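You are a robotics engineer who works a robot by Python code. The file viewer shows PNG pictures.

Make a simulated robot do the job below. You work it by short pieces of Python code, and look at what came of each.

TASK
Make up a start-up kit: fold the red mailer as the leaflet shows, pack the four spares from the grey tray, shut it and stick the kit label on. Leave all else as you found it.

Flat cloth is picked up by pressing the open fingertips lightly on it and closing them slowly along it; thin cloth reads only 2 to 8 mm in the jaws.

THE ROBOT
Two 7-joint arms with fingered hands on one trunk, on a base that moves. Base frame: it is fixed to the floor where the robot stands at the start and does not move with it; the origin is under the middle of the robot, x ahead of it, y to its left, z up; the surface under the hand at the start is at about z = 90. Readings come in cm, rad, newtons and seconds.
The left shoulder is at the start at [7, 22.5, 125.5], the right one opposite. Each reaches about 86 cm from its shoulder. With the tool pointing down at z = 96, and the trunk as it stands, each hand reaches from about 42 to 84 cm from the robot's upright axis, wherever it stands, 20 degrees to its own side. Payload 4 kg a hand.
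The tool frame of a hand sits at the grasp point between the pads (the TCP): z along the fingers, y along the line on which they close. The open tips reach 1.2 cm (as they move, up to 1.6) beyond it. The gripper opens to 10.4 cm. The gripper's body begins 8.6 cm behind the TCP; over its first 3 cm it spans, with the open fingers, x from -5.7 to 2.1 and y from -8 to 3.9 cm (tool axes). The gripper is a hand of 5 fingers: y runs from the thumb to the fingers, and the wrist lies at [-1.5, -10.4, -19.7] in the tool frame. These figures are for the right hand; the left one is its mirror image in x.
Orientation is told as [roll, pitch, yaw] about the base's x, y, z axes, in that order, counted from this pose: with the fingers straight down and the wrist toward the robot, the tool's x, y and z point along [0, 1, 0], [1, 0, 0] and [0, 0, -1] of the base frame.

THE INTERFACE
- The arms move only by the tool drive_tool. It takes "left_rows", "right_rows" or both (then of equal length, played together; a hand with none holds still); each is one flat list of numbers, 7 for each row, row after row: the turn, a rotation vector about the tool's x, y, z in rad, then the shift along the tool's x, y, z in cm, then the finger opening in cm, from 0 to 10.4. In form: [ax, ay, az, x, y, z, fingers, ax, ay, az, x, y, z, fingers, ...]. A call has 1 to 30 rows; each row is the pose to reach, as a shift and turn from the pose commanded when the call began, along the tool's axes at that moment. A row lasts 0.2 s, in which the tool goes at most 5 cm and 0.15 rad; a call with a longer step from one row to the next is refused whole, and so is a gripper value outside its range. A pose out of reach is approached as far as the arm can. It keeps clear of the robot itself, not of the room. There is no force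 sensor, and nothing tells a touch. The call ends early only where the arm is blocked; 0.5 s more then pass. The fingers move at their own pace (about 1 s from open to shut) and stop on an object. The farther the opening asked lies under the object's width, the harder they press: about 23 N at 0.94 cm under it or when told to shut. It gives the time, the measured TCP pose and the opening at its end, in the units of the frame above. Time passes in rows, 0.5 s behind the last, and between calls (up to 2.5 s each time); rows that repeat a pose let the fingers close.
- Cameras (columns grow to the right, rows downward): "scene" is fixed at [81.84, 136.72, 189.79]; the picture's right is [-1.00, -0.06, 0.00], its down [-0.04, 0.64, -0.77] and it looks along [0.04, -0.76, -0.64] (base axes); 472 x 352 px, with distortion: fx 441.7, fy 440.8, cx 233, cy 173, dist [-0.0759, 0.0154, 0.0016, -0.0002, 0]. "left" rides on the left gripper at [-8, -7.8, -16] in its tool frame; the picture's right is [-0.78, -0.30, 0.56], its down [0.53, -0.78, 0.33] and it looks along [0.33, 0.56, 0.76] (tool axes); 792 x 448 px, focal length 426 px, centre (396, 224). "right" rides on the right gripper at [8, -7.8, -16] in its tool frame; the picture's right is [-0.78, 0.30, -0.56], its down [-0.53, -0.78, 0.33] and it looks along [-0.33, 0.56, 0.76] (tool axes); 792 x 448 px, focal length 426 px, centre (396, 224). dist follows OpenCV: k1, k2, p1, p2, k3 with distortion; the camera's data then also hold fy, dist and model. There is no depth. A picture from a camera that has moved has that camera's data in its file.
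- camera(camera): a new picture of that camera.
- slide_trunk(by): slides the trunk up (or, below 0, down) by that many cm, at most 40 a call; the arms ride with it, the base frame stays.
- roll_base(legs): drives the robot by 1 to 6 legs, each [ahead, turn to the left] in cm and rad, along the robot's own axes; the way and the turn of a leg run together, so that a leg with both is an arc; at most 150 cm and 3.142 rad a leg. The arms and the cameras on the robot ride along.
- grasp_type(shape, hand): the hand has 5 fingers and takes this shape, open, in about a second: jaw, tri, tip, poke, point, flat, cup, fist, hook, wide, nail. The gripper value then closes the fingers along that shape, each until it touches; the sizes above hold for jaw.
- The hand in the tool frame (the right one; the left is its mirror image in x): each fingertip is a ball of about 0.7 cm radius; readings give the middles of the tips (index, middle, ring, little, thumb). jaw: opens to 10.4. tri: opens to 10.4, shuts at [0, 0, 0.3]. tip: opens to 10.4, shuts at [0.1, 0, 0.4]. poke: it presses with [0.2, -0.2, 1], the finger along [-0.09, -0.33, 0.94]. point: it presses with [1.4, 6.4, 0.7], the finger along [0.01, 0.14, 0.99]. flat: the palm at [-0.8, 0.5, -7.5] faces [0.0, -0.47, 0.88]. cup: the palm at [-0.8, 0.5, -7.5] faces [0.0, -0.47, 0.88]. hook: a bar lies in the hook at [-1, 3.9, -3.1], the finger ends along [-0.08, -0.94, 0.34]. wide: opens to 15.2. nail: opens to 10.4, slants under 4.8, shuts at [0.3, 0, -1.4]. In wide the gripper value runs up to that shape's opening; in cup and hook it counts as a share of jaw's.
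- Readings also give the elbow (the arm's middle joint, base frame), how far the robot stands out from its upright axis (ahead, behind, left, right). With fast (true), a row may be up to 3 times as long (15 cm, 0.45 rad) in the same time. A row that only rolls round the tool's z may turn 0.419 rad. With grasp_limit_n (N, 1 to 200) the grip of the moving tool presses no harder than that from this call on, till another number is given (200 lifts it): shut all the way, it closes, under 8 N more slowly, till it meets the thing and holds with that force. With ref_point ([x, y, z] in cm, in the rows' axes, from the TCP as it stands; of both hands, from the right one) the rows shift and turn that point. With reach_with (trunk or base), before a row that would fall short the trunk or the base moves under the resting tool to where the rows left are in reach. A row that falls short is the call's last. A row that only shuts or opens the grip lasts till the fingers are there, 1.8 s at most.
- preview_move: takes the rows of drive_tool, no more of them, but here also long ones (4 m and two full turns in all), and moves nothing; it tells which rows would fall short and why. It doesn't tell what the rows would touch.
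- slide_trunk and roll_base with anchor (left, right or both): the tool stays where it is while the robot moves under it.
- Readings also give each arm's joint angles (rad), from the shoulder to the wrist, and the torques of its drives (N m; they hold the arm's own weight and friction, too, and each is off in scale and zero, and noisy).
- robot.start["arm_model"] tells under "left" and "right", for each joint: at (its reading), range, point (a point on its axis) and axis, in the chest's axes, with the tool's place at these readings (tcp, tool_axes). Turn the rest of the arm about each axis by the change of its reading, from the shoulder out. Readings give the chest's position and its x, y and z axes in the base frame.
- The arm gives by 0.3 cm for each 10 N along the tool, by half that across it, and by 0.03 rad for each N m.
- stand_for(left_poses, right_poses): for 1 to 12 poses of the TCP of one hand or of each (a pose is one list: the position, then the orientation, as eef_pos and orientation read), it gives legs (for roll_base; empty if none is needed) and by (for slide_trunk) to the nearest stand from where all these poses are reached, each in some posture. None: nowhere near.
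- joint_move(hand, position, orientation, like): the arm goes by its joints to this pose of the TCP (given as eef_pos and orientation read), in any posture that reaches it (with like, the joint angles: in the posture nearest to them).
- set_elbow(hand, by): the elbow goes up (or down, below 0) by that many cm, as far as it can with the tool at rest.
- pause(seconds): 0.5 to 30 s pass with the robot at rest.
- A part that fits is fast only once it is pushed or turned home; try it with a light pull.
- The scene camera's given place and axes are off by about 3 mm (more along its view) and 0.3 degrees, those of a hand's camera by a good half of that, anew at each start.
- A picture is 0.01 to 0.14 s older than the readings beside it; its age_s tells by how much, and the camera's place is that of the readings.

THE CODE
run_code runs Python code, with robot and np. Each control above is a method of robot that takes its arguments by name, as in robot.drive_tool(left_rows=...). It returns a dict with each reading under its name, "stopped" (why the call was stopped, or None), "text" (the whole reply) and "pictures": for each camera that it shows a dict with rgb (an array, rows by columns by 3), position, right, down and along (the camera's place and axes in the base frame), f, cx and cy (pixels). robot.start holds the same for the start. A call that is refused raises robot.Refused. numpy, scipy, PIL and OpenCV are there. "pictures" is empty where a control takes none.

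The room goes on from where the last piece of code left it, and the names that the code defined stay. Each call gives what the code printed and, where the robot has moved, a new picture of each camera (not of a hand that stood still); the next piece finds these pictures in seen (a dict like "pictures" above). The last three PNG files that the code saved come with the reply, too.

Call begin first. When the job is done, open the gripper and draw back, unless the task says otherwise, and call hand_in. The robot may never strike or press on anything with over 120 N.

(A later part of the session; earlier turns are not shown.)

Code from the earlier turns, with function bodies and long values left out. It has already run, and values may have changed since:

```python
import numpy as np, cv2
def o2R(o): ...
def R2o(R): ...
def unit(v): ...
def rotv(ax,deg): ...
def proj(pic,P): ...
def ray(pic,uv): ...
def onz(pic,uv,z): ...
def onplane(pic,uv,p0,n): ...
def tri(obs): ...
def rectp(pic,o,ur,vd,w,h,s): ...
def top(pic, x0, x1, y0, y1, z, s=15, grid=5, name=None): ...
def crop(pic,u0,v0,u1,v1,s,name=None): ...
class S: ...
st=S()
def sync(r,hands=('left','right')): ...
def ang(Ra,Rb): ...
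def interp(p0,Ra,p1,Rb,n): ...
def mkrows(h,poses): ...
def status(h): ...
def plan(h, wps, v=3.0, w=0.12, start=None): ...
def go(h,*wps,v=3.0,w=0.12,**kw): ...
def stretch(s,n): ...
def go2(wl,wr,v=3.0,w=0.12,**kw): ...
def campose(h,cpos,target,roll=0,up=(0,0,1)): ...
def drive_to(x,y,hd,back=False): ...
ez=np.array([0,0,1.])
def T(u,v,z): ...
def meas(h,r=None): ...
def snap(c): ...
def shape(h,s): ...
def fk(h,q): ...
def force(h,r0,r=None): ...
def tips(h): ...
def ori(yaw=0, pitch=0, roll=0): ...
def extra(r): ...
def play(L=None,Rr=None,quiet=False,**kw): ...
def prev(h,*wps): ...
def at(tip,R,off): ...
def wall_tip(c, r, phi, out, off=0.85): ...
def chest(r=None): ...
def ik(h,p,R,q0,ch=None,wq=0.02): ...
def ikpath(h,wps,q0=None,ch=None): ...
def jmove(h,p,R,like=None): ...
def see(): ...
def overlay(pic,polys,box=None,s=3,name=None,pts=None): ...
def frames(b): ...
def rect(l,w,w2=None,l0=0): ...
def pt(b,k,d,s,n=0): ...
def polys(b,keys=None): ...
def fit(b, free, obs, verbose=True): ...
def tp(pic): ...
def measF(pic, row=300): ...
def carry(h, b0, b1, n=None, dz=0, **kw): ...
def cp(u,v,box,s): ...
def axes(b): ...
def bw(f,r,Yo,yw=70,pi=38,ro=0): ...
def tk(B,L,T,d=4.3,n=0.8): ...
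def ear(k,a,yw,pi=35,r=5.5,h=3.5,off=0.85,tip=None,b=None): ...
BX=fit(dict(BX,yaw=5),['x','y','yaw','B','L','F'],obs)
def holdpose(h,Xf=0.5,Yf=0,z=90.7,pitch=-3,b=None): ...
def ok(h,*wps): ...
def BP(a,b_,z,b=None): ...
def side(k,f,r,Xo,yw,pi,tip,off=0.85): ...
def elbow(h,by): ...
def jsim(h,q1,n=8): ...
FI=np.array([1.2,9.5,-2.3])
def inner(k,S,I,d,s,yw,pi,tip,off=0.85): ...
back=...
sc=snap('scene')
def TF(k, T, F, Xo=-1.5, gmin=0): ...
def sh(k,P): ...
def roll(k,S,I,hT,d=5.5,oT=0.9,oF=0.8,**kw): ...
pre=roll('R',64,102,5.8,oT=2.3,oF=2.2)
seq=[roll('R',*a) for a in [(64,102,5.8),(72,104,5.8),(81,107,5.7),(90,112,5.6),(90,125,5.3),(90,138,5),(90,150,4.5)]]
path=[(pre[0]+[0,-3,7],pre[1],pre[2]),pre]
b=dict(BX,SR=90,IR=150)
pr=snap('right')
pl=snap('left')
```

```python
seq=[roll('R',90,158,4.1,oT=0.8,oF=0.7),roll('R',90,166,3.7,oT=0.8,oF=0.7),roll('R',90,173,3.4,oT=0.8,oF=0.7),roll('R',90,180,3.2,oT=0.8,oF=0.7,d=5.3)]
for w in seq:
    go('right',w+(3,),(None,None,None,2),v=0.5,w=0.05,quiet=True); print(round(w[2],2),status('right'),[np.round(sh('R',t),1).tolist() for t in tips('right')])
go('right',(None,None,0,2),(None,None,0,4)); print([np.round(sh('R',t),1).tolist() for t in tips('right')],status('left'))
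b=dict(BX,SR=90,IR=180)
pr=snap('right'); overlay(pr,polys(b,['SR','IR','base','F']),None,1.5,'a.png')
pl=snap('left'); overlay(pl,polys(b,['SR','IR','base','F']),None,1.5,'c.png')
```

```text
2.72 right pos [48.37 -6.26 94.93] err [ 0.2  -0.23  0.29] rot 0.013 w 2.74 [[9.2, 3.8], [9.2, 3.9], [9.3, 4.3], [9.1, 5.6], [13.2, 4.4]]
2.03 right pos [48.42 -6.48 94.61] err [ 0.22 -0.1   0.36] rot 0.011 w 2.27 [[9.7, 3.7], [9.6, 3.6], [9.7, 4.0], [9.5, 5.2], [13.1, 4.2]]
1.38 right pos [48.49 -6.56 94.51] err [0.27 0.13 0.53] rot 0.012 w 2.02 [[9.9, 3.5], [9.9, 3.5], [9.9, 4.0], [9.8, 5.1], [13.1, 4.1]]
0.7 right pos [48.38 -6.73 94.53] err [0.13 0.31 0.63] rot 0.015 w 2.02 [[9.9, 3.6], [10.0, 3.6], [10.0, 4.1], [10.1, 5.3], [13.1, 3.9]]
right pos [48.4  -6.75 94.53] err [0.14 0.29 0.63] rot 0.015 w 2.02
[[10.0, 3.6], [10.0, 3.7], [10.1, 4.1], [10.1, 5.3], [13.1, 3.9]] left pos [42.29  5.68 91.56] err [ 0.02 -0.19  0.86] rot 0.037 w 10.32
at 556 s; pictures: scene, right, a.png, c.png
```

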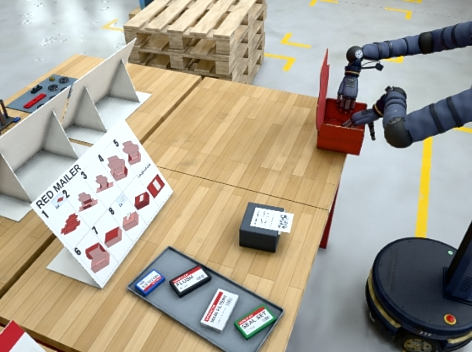

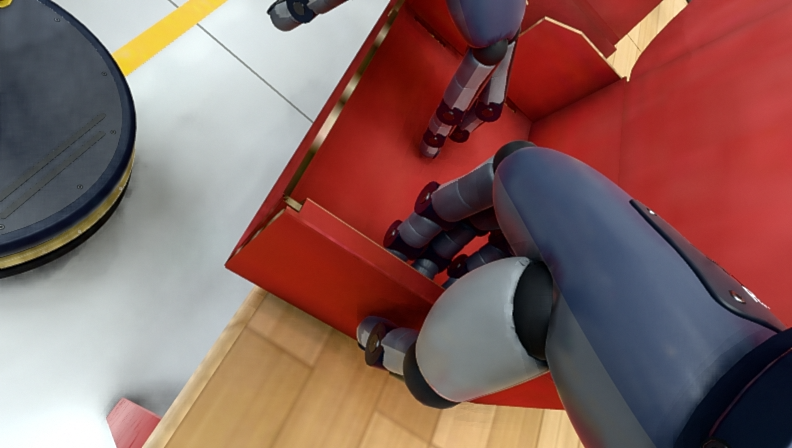

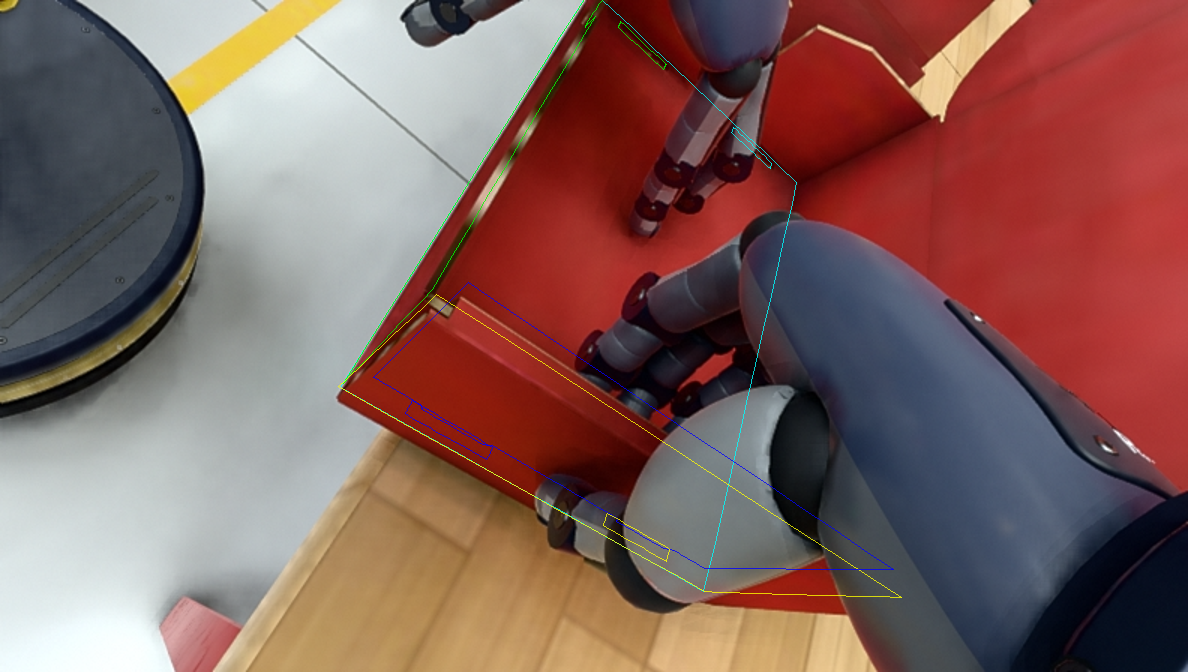

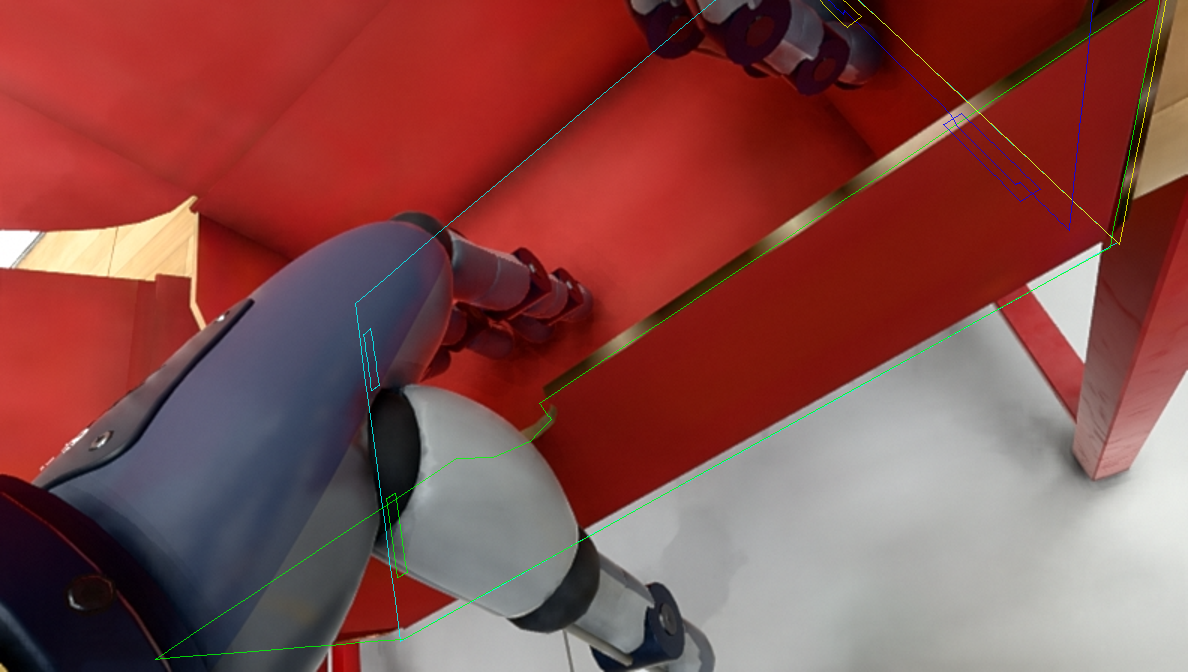

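```python
p,R=st.cmd['right']; o,X,Y=axes(BX)
for dz in (0.5,0.9,1.3):
    go('right',(p+ez*dz+0.15*Y,R,0,3),v=0.5,quiet=True); print(dz,status('right'),[np.round(sh('R',t),1).tolist() for t in tips('right')],status('left'))
    if st.last['right_width']<1.2: break
pr=snap('right'); overlay(pr,polys(b,['SR','IR','base','F']),None,1.5,'a.png')
pl=snap('left'); overlay(pl,polys(b,['SR','IR','base','F']),None,1.5,'c.png')
```

```text
0.5 right pos [48.46 -6.86 94.63] err [0.22 0.03 0.23] rot 0.014 w 2.01 [[10.1, 3.7], [10.2, 3.8], [10.2, 4.2], [10.2, 5.4], [13.2, 4.1]] left pos [42.36  5.68 91.58] err [ 0.08 -0.19  0.88] rot 0.040 w 10.32
0.9 right pos [48.48 -6.89 94.69] err [ 0.24 -0.   -0.11] rot 0.009 w 1.72 [[10.3, 4.0], [10.3, 4.0], [10.3, 4.4], [10.3, 5.5], [13.2, 4.0]] left pos [42.34  5.66 91.48] err [ 0.07 -0.22  0.78] rot 0.039 w 10.26
1.3 right pos [48.32 -6.94 94.88] err [ 0.08 -0.05 -0.32] rot 0.009 w 1.55 [[10.5, 3.9], [10.5, 4.2], [10.4, 4.6], [10.5, 5.6], [13.2, 4.2]] left pos [42.47  5.76 91.62] err [ 0.2  -0.11  0.92] rot 0.041 w 10.28
at 559 s; pictures: scene, right, a.png, c.png
```

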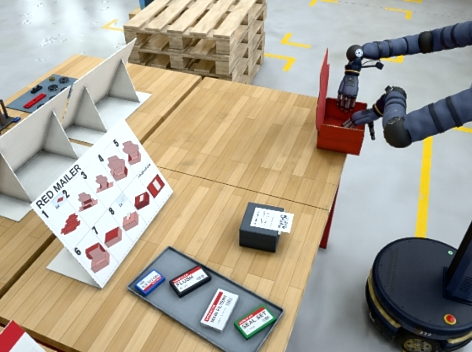

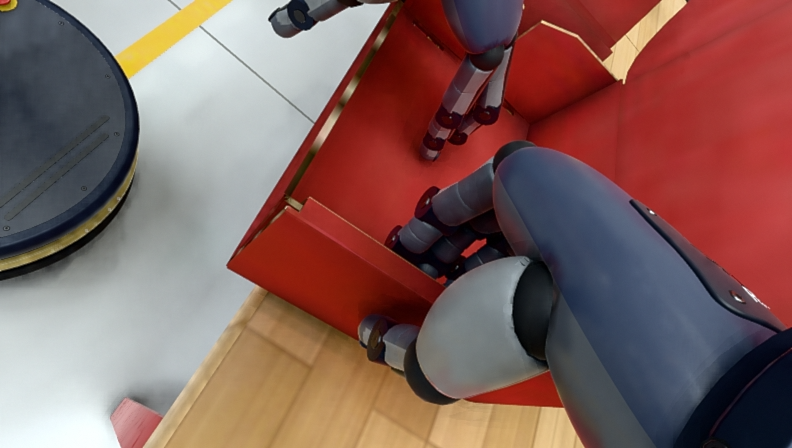

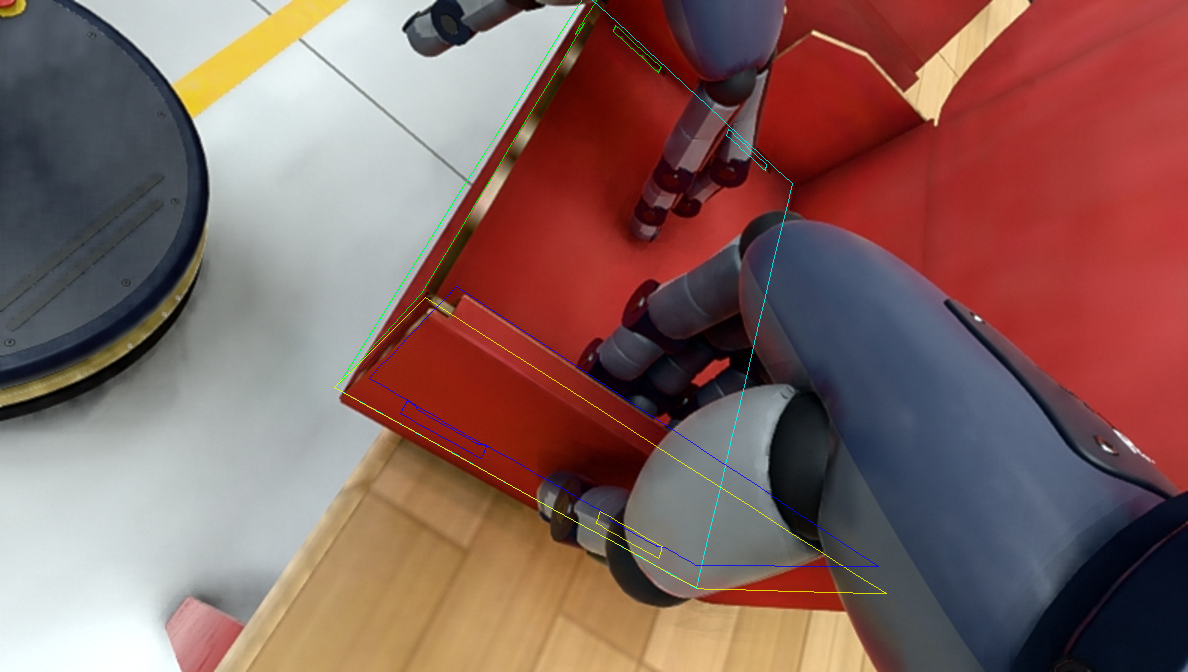

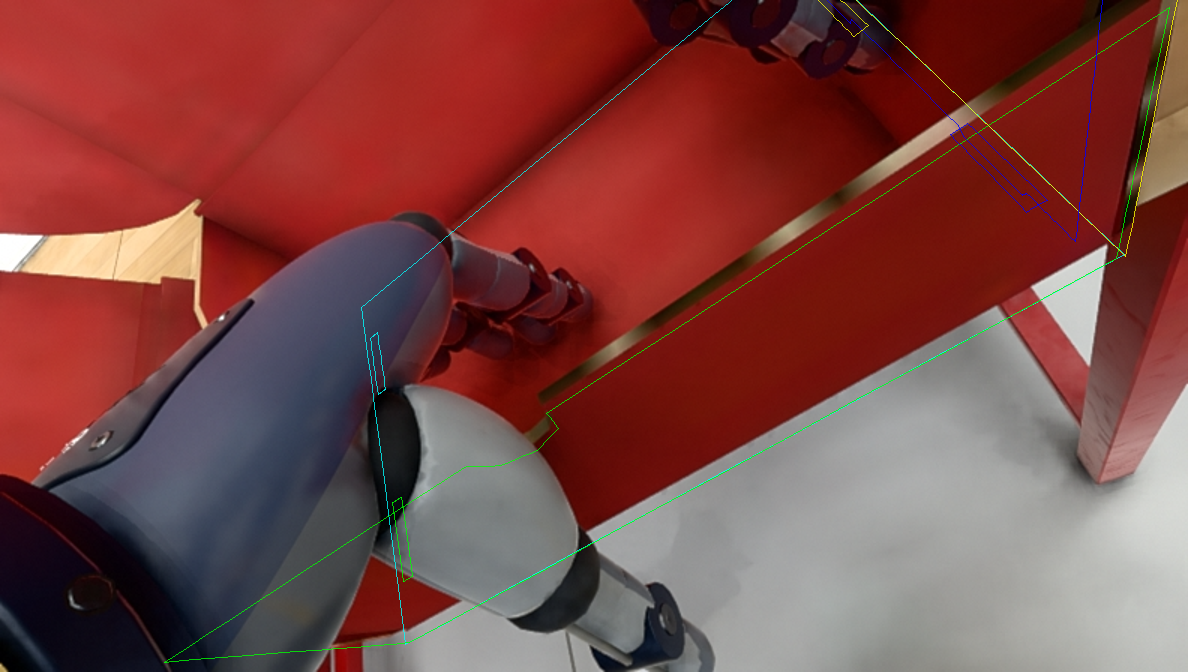

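```python
for dz in (1.3,1.6,1.0,1.7):
    go('right',(p+ez*dz+0.05*Y,R,0,3),(None,None,0,2),v=0.5,quiet=True,grasp_limit_n=200); print(dz,status('right'),[np.round(sh('R',t),1).tolist() for t in tips('right')],status('left'))
    if st.last['right_width']<1.0: break
pr=snap('right'); overlay(pr,polys(b,['SR','IR','base','F']),None,1.5,'a.png')
pl=snap('left'); im=np.clip(255*(pl['rgb']/255.)**0.6,0,255).astype(np.uint8); overlay(dict(pl,rgb=im),polys(b,['IR','base']),(450,0,792,200),4,'c.png')
```

```text
1.3 right pos [48.47 -7.13 95.13] err [ 0.22 -0.14 -0.07] rot 0.009 w 1.13 [[10.8, 4.1], [10.8, 4.4], [10.6, 4.8], [10.8, 5.9], [13.2, 4.5]] left pos [42.45  5.74 91.6 ] err [ 0.18 -0.13  0.9 ] rot 0.043 w 10.27
1.6 right pos [48.27 -7.1  95.32] err [ 0.02 -0.1  -0.18] rot 0.009 w 0.65 [[11.0, 4.5], [11.1, 4.7], [10.8, 4.9], [11.1, 6.0], [12.9, 4.7]] left pos [42.43  5.74 91.64] err [ 0.16 -0.13  0.94] rot 0.044 w 10.27
at 561 s; pictures: scene, right, a.png, c.png
```

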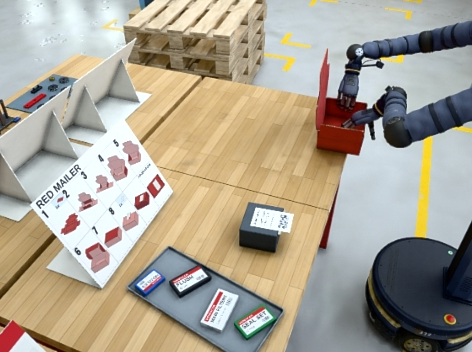

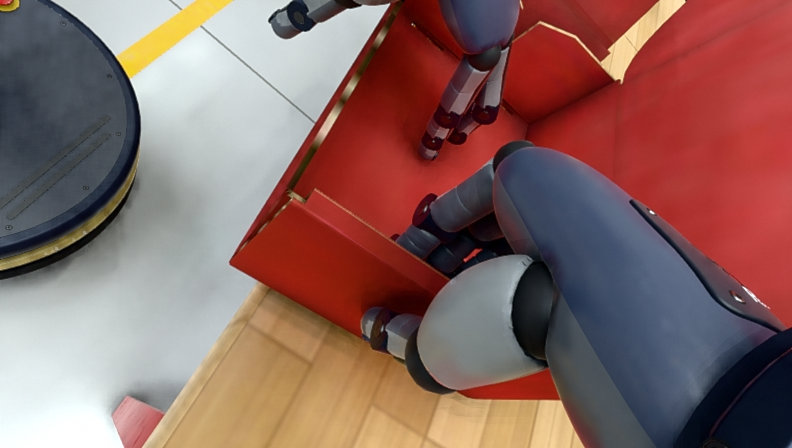

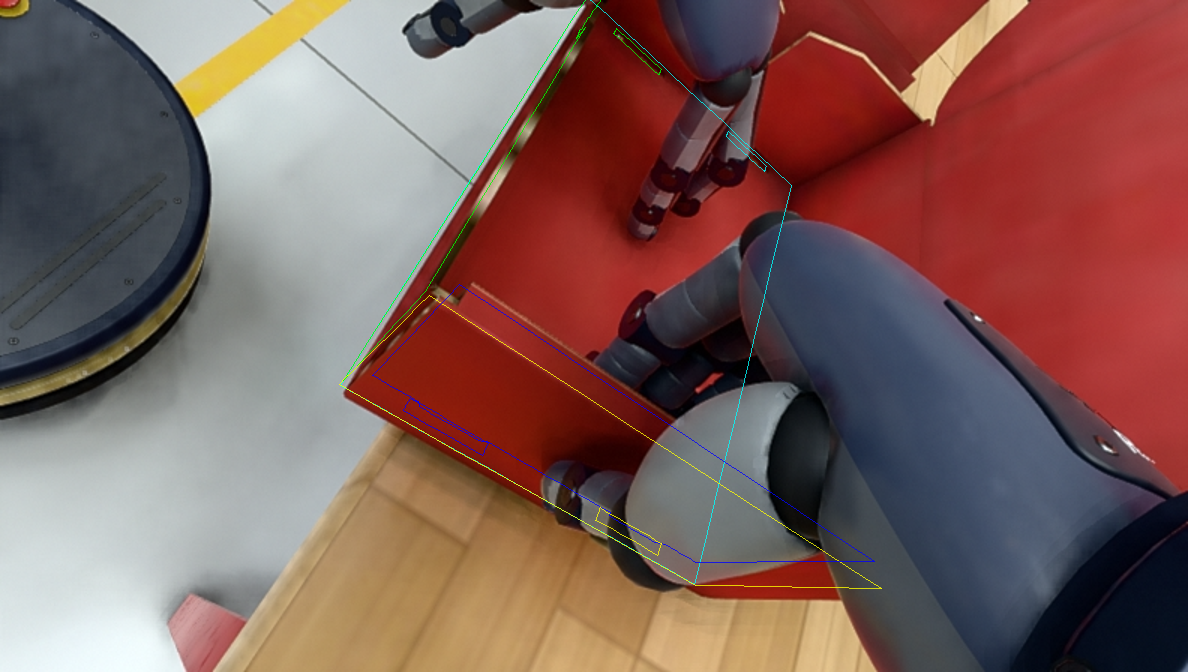

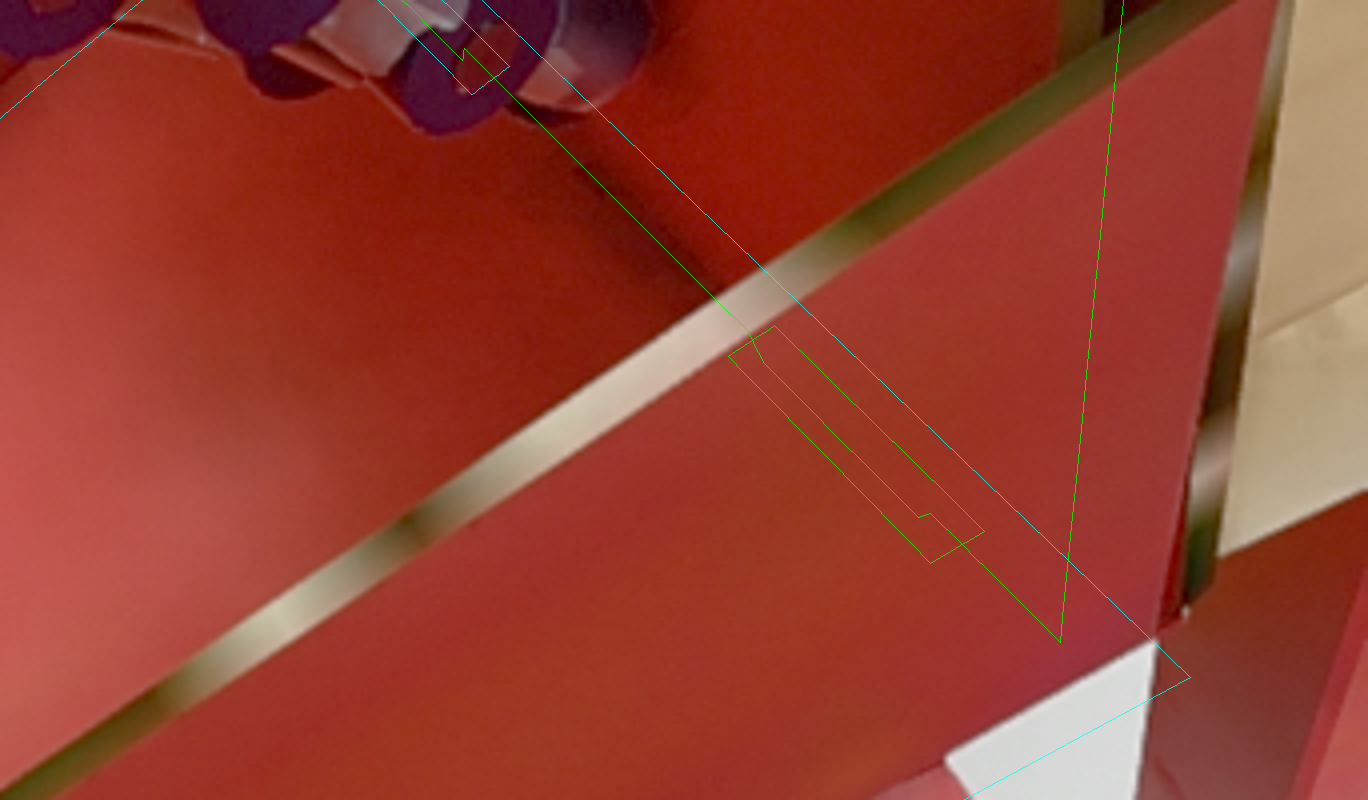

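```python
for dz in (1.2,0.8,0.5):
    go('right',(p+ez*dz+0.0*Y,R,0,3),v=0.5,quiet=True); print(dz,status('right'),[np.round(sh('R',t),1).tolist() for t in tips('right')],status('left'))
robot.pause(seconds=3)
go('right',(p+ez*0.9,R,0.9,3),(None,None,1.6,3),(None,None,3,4),(None,None,None,3),v=0.5); print([np.round(sh('R',t),1).tolist() for t in tips('right')])
pr=snap('right'); overlay(pr,polys(b,['SR','IR','base','F']),None,1.5,'a.png')
def bright(pic,g=0.6): return dict(pic,rgb=np.clip(255*(pic['rgb']/255.)**g,0,255).astype(np.uint8))
pl=snap('left'); overlay(bright(pl),polys(b,['IR','base']),(450,0,792,200),4,'c.png')
```

```text
1.2 right pos [48.44 -7.16 94.89] err [ 0.19 -0.12 -0.21] rot 0.009 w 0.65 [[11.3, 4.1], [11.2, 4.2], [10.8, 4.5], [11.2, 5.6], [13.0, 4.2]] left pos [42.39  5.67 91.45] err [ 0.12 -0.2   0.75] rot 0.041 w 10.28
0.8 right pos [48.47 -7.17 94.76] err [ 0.22 -0.13  0.06] rot 0.009 w 0.65 [[11.3, 4.0], [11.2, 4.1], [10.9, 4.4], [11.2, 5.5], [13.0, 4.1]] left pos [42.37  5.68 91.41] err [ 0.1  -0.2   0.71] rot 0.040 w 10.28
0.5 right pos [48.47 -7.16 94.72] err [ 0.22 -0.12  0.32] rot 0.014 w 0.66 [[11.3, 3.9], [11.2, 4.0], [10.9, 4.4], [11.1, 5.6], [13.0, 4.1]] left pos [42.31  5.72 91.42] err [ 0.04 -0.15  0.72] rot 0.038 w 10.28
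right pos [48.52 -7.07 94.94] err [ 0.26 -0.03  0.14] rot 0.013 w 2.89
[[9.7, 3.9], [9.8, 4.0], [9.6, 4.5], [9.4, 5.6], [14.2, 4.3]]
at 570 s; pictures: scene, right, a.png, c.png
```

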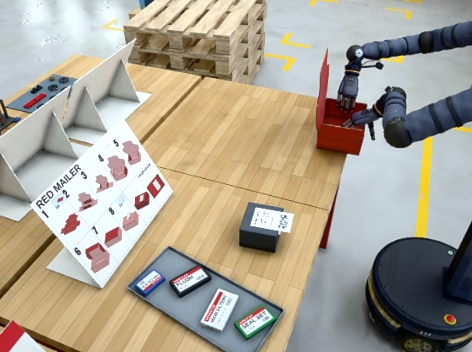

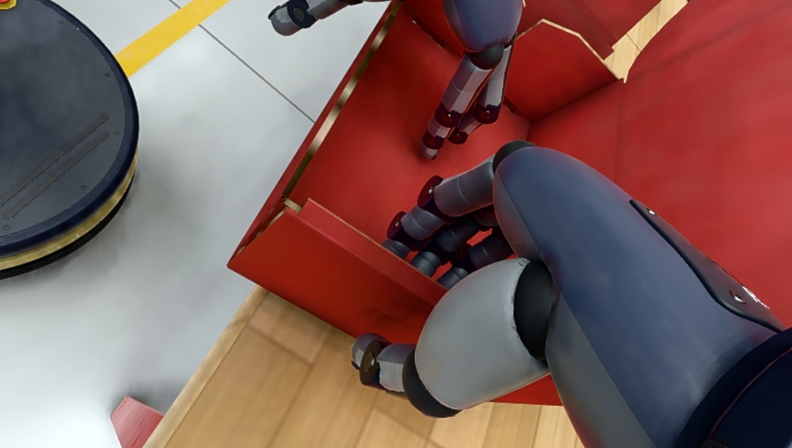

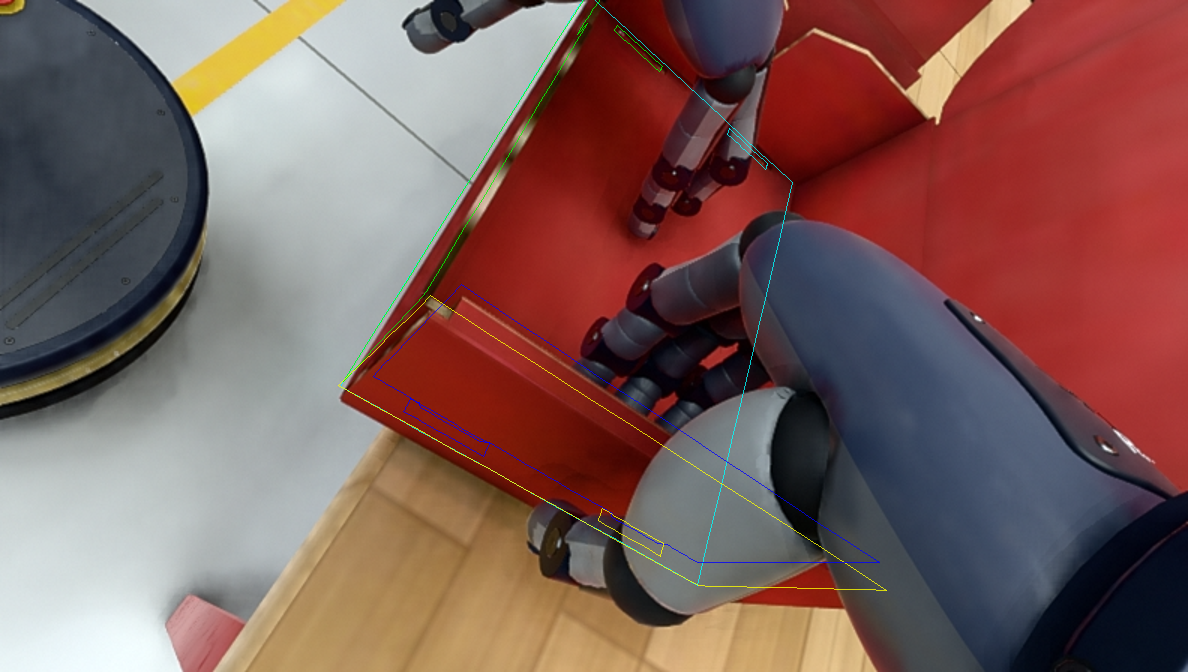

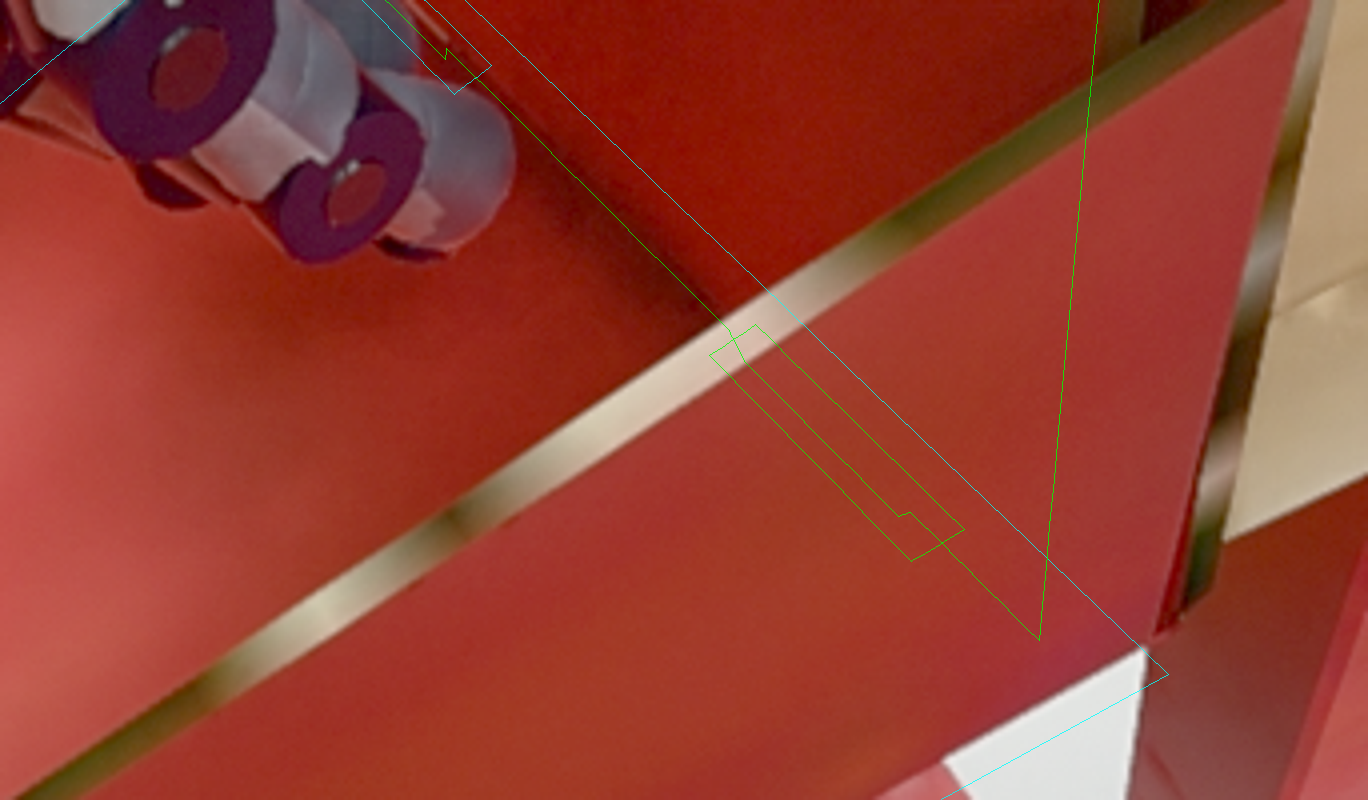

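```python
BX.update(SR=90,IR=180)
p,R=st.cmd['right']; go('right',(None,None,5,2),(p+ez*9,R,5),([42,-16,112],ori(30,0),10.4),v=2)
p,R=st.cmd['left']; go('left',(p+ez*14,R),([44,13,112],ori(-30,0),10.4),v=2)
V={k:snap(k) for k in ('scene','left','right')}
overlay(bright(V['left']),polys(BX),None,1.7,'a.png'); overlay(bright(V['right']),polys(BX),None,1.7,'b.png')
```

```text
right pos [ 41.89 -16.06 112.07] err [-0.11 -0.06  0.07] rot 0.009 w 9.81
left pos [ 43.97  12.86 112.05] err [-0.03 -0.14  0.05] rot 0.005 w 10.28
at 578 s; pictures: scene, right, left, a.png, b.png
```

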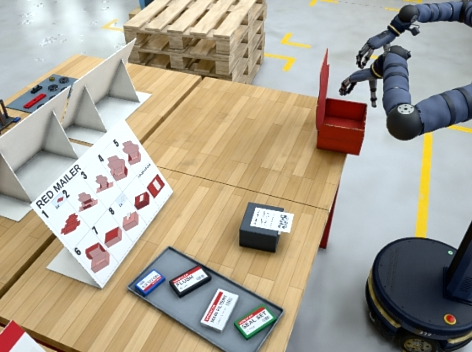

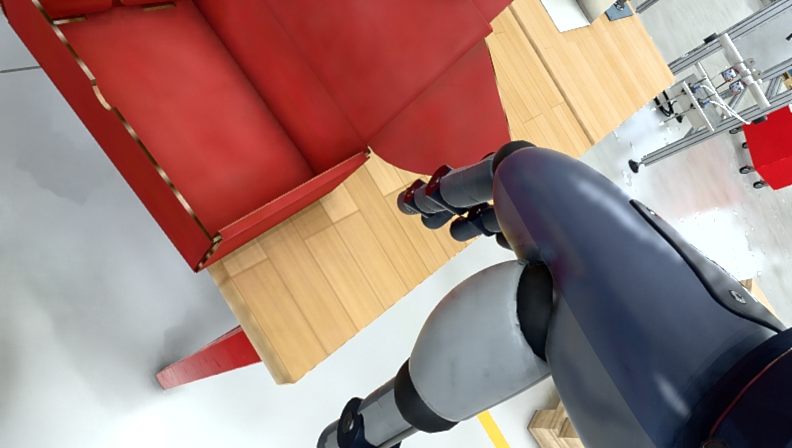

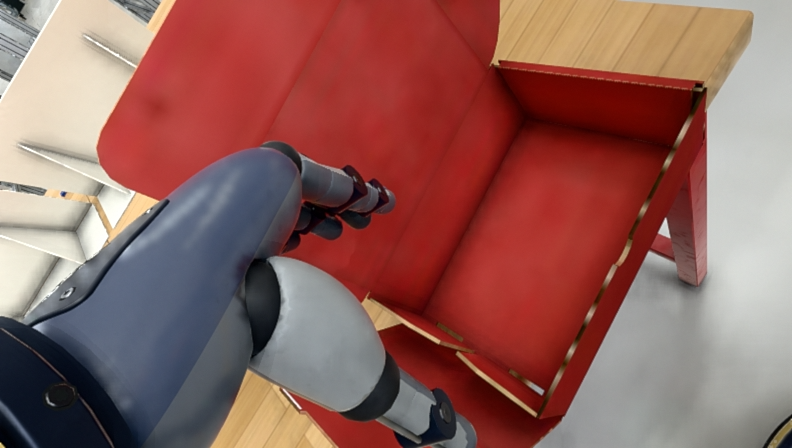

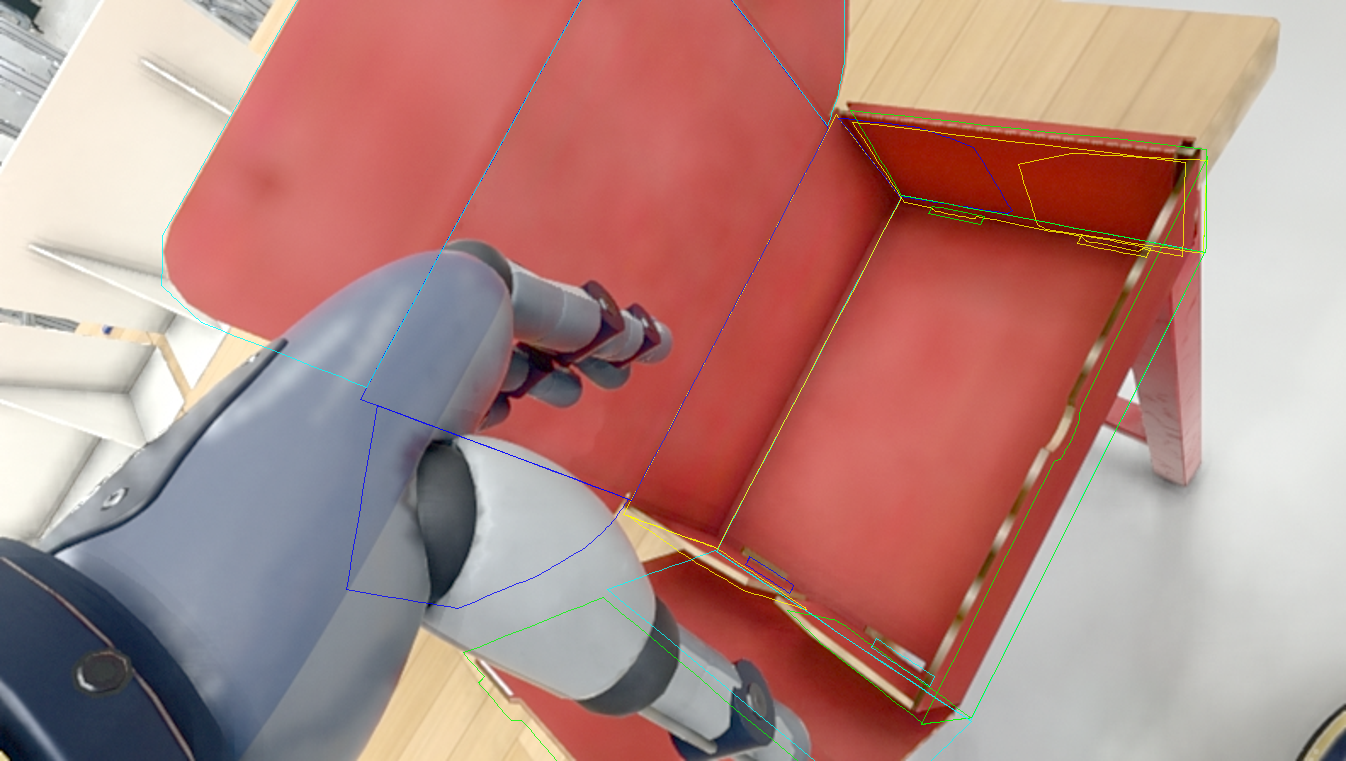

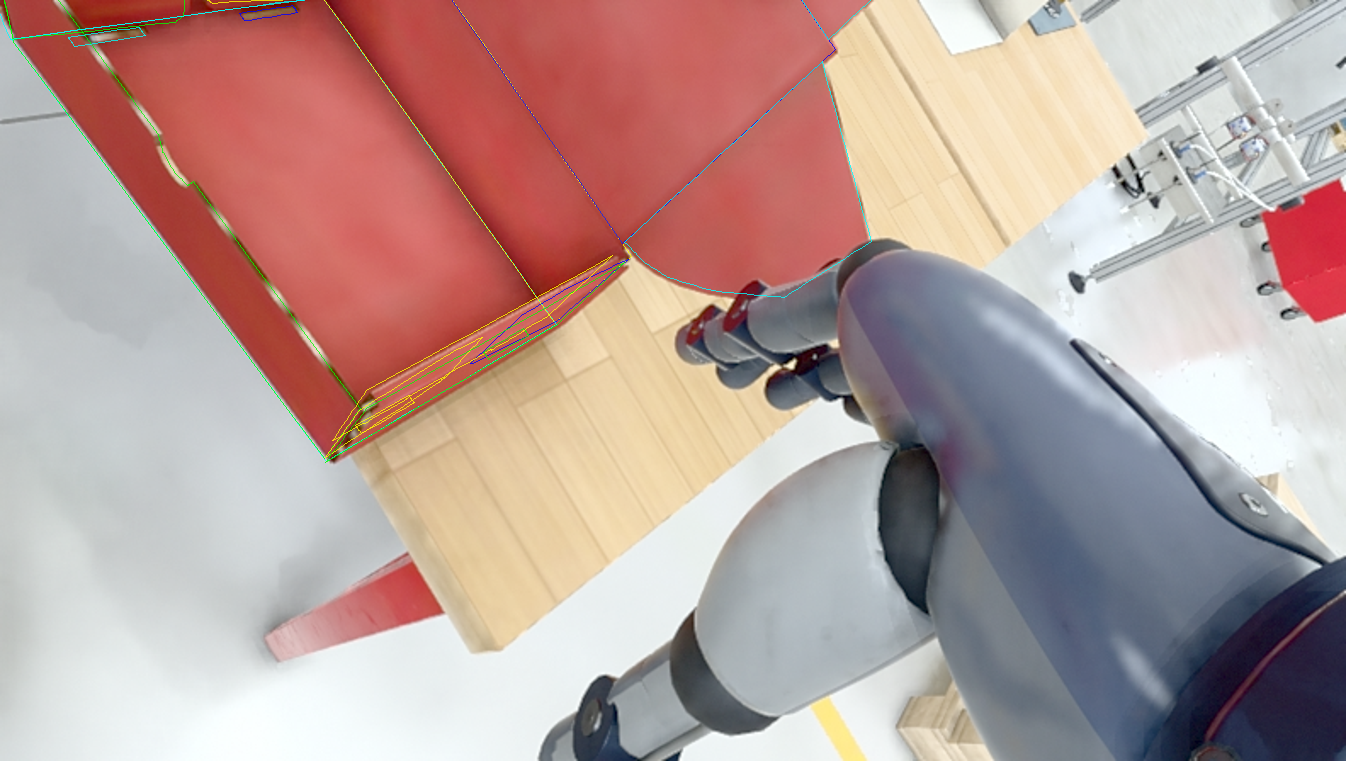

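```python
p,R=holdpose('right',Xf=-0.5,Yf=-1.5)
go('left',([44,24,113],ori(-35,0)),([44,38,110],ori(-50,12)))
go('right',(p+[0,0,14],R)); go('right',(p+[0,0,2],R),v=2); r0=st.last; go('right',(p,R),v=0.7); print(np.round(force('right',r0),1))
shape('left','flat'); go('left',(None,None,None,3))
FL_=np.array([-1.2,9.5,-2.4])
pre=inner('L',65,0,5.5,-2.5,-60,24,FL_,off=4)
arc=[inner('L',S,I,5.5,-2.5,-yw,pi,FL_) for S,I,yw,pi in [(65,0,60,24),(72,12,60,24),(80,22,61,24),(86,26,62,24),(90,32,64,23),(90,45,70,19),(90,60,78,14),(90,75,85,8),(90,90,90,4)]]
arc2=[inner('L',90,I,5.2,-2.5,-90,pi,FL_,off=0.6) for I,pi in [(100,1),(110,-3),(120,-6),(130,-10),(138,-13)]]
print(st.last['left_joint angles']); print(prev('left',pre,*arc,*arc2))
```

```text
left pos [ 44.01  38.09 109.97] err [ 0.01  0.09 -0.03] rot 0.006 w 10.28
right pos [ 42.63   2.96 104.75] err [0.11 0.08 0.05] rot 0.009 w 9.82
right pos [42.54  2.92 92.77] err [0.02 0.04 0.07] rot 0.006 w 9.82
right pos [42.8   3.01 91.64] err [0.28 0.13 0.94] rot 0.034 w 9.70
[-1.  -0.4 13.6]
left pos [ 44.04  38.09 110.01] err [0.04 0.09 0.01] rot 0.006 w 0.03
[1.028, 1.428, -1.241, 1.981, 1.833, -0.625, -0.55]
every row is in reach
at 591 s; pictures: scene, right, left
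```

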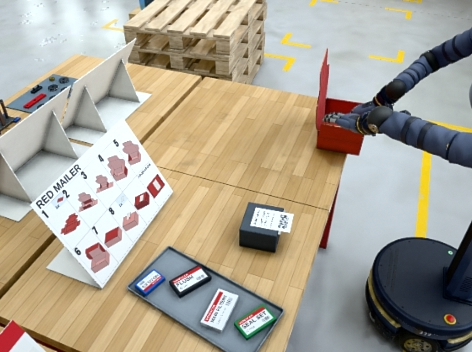

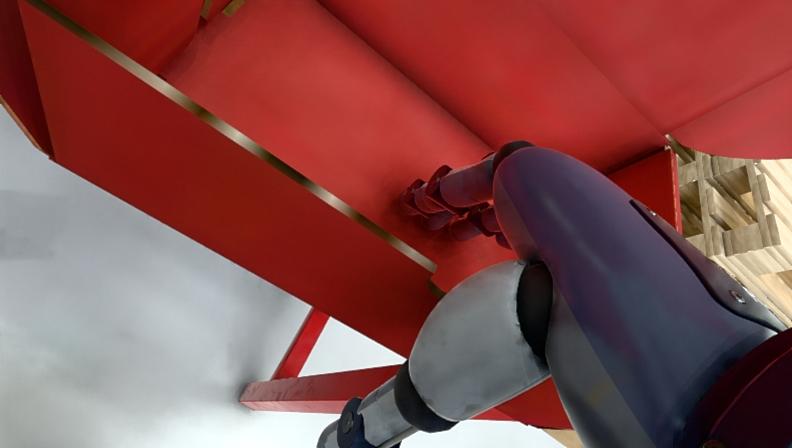

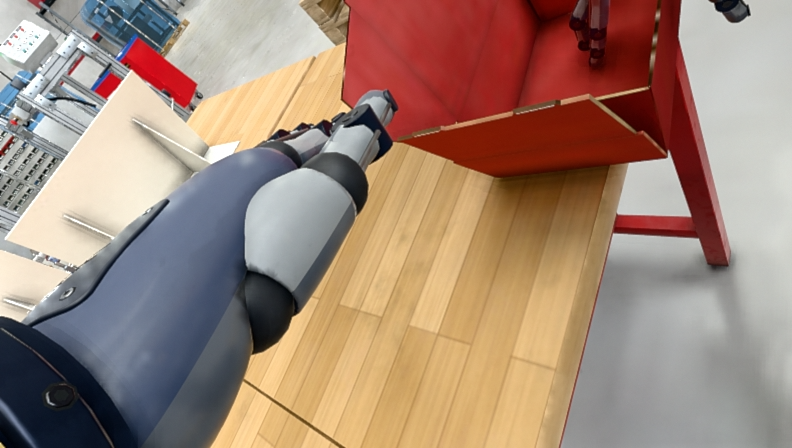

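```python
go('left',pre,v=2); go('left',*arc[:5],v=0.7,w=0.06); go('left',*arc[5:],v=0.7,w=0.06)
pl=snap('left'); overlay(pl,polys(dict(BX,SL=90,IL=82),['SL','IL','base','F']),None,1.5,'a.png')
print(st.last['left_joint torques'],status('right'))
```

```text
left pos [41.08 33.62 95.81] err [-0.    0.05 -0.08] rot 0.002 w 0.03
left pos [42.69 21.91 98.55] err [ 0.16  0.14 -0.12] rot 0.007 w 9.59
left pos [46.17 20.24 97.09] err [-0.03 -0.01 -0.01] rot 0.009 w 9.59
[17.18, 0.43, 6.18, 0.64, 0.45, 0.32, -0.09] right pos [42.59  2.99 91.42] err [0.07 0.11 0.72] rot 0.039 w 9.79
at 603 s; pictures: scene, left, a.png
```

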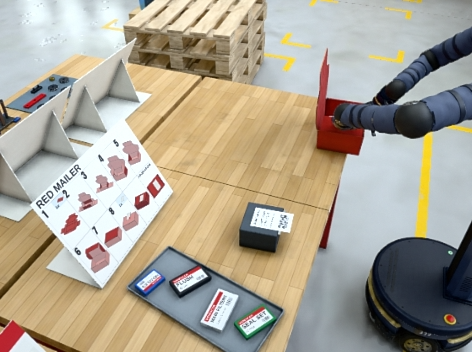

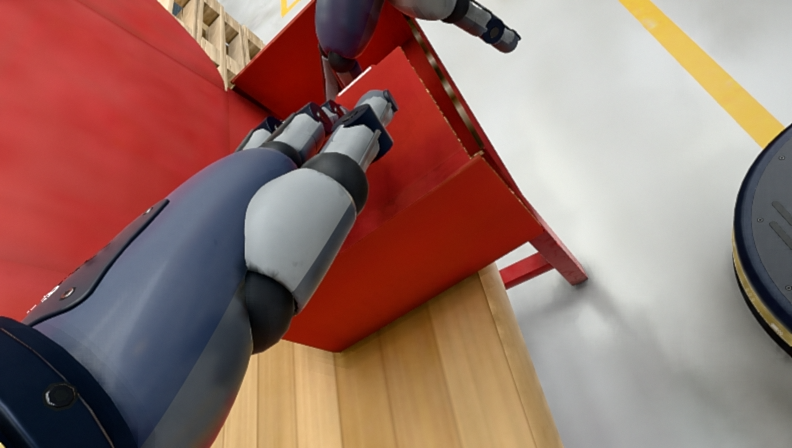

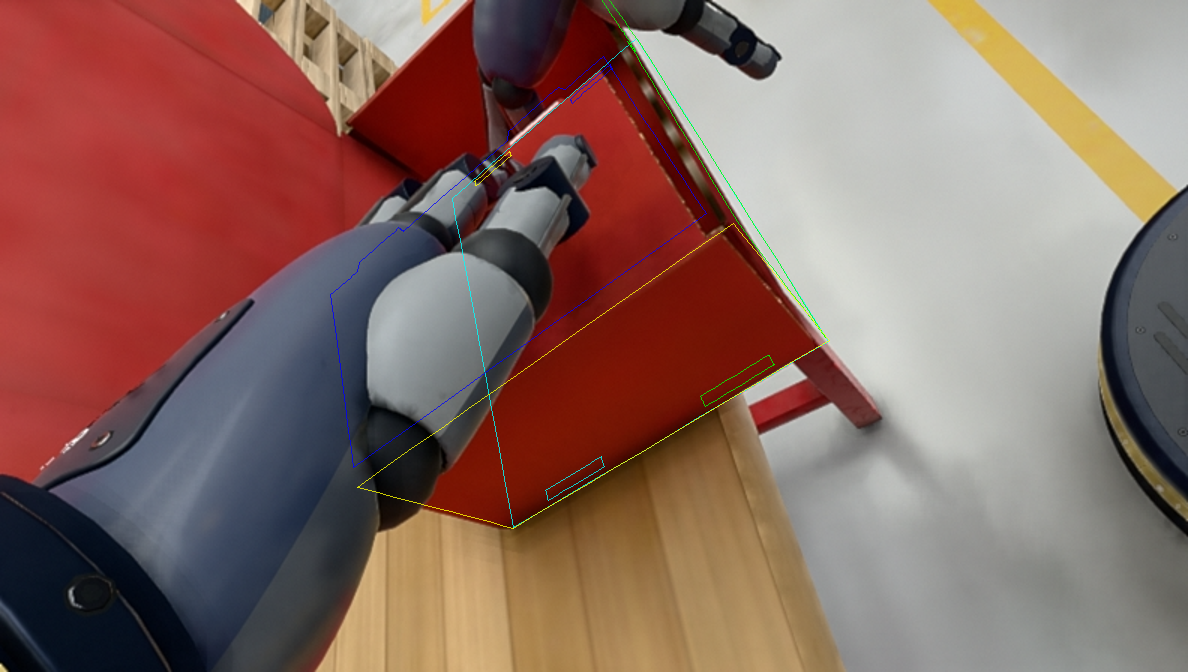

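```python
go('left',*arc2,v=0.6,w=0.05)
pr=snap('right'); overlay(pr,polys(dict(BX,SL=90,IL=130),['SL','IL','base','F']),None,1.5,'a.png')
robot.pause(seconds=7)
back=[inner('L',S,I,5.2,-2.5,-90,pi,FL_,off=0.8) for S,I,pi in [(90,120,-8),(88,105,-3),(82,95,0),(74,85,3),(66,75,6),(62,55,8)]]
go('left',*back,v=0.8,w=0.05)
go('left',(st.cmd['left'][0]+[0,5,5],None))
BX.update(SL=64,IL=100)
pl=snap('left'); overlay(pl,polys(BX,['SL','IL','base','F']),None,1.5,'b.png')
shape('left','jaw')
pre=roll('L',64,102,5.8,oT=2.3,oF=2.2)
seq=[roll('L',*a) for a in [(64,102,5.8),(72,104,5.8),(81,107,5.7),(90,112,5.6),(90,125,5.3),(90,138,5),(90,150,4.5)]]
path=[(pre[0]+[0,3,7],pre[1],pre[2]),pre]
print(prev('left',*path,*seq)); ikpath('left',path)
```

```text
left pos [46.13 22.18 95.54] err [0.08 0.03 0.12] rot 0.010 w 0.02
left pos [45.68 28.25 99.93] err [0.14 0.01 0.12] rot 0.004 w 9.59
left pos [ 45.48  33.27 104.7 ] err [-0.06  0.03 -0.11] rot 0.002 w 9.59
every row is in reach
[ 0.43  0.65 -0.51  1.41  2.3  -1.2  -1.59] 0.0 0.0 elbow [ 16.  51. 112.]
[ 0.36  0.42 -0.37  1.22  2.07 -1.32 -1.67] 0.0 0.0 elbow [ 15.  45. 108.]
at 620 s; pictures: scene, left, a.png, b.png
```

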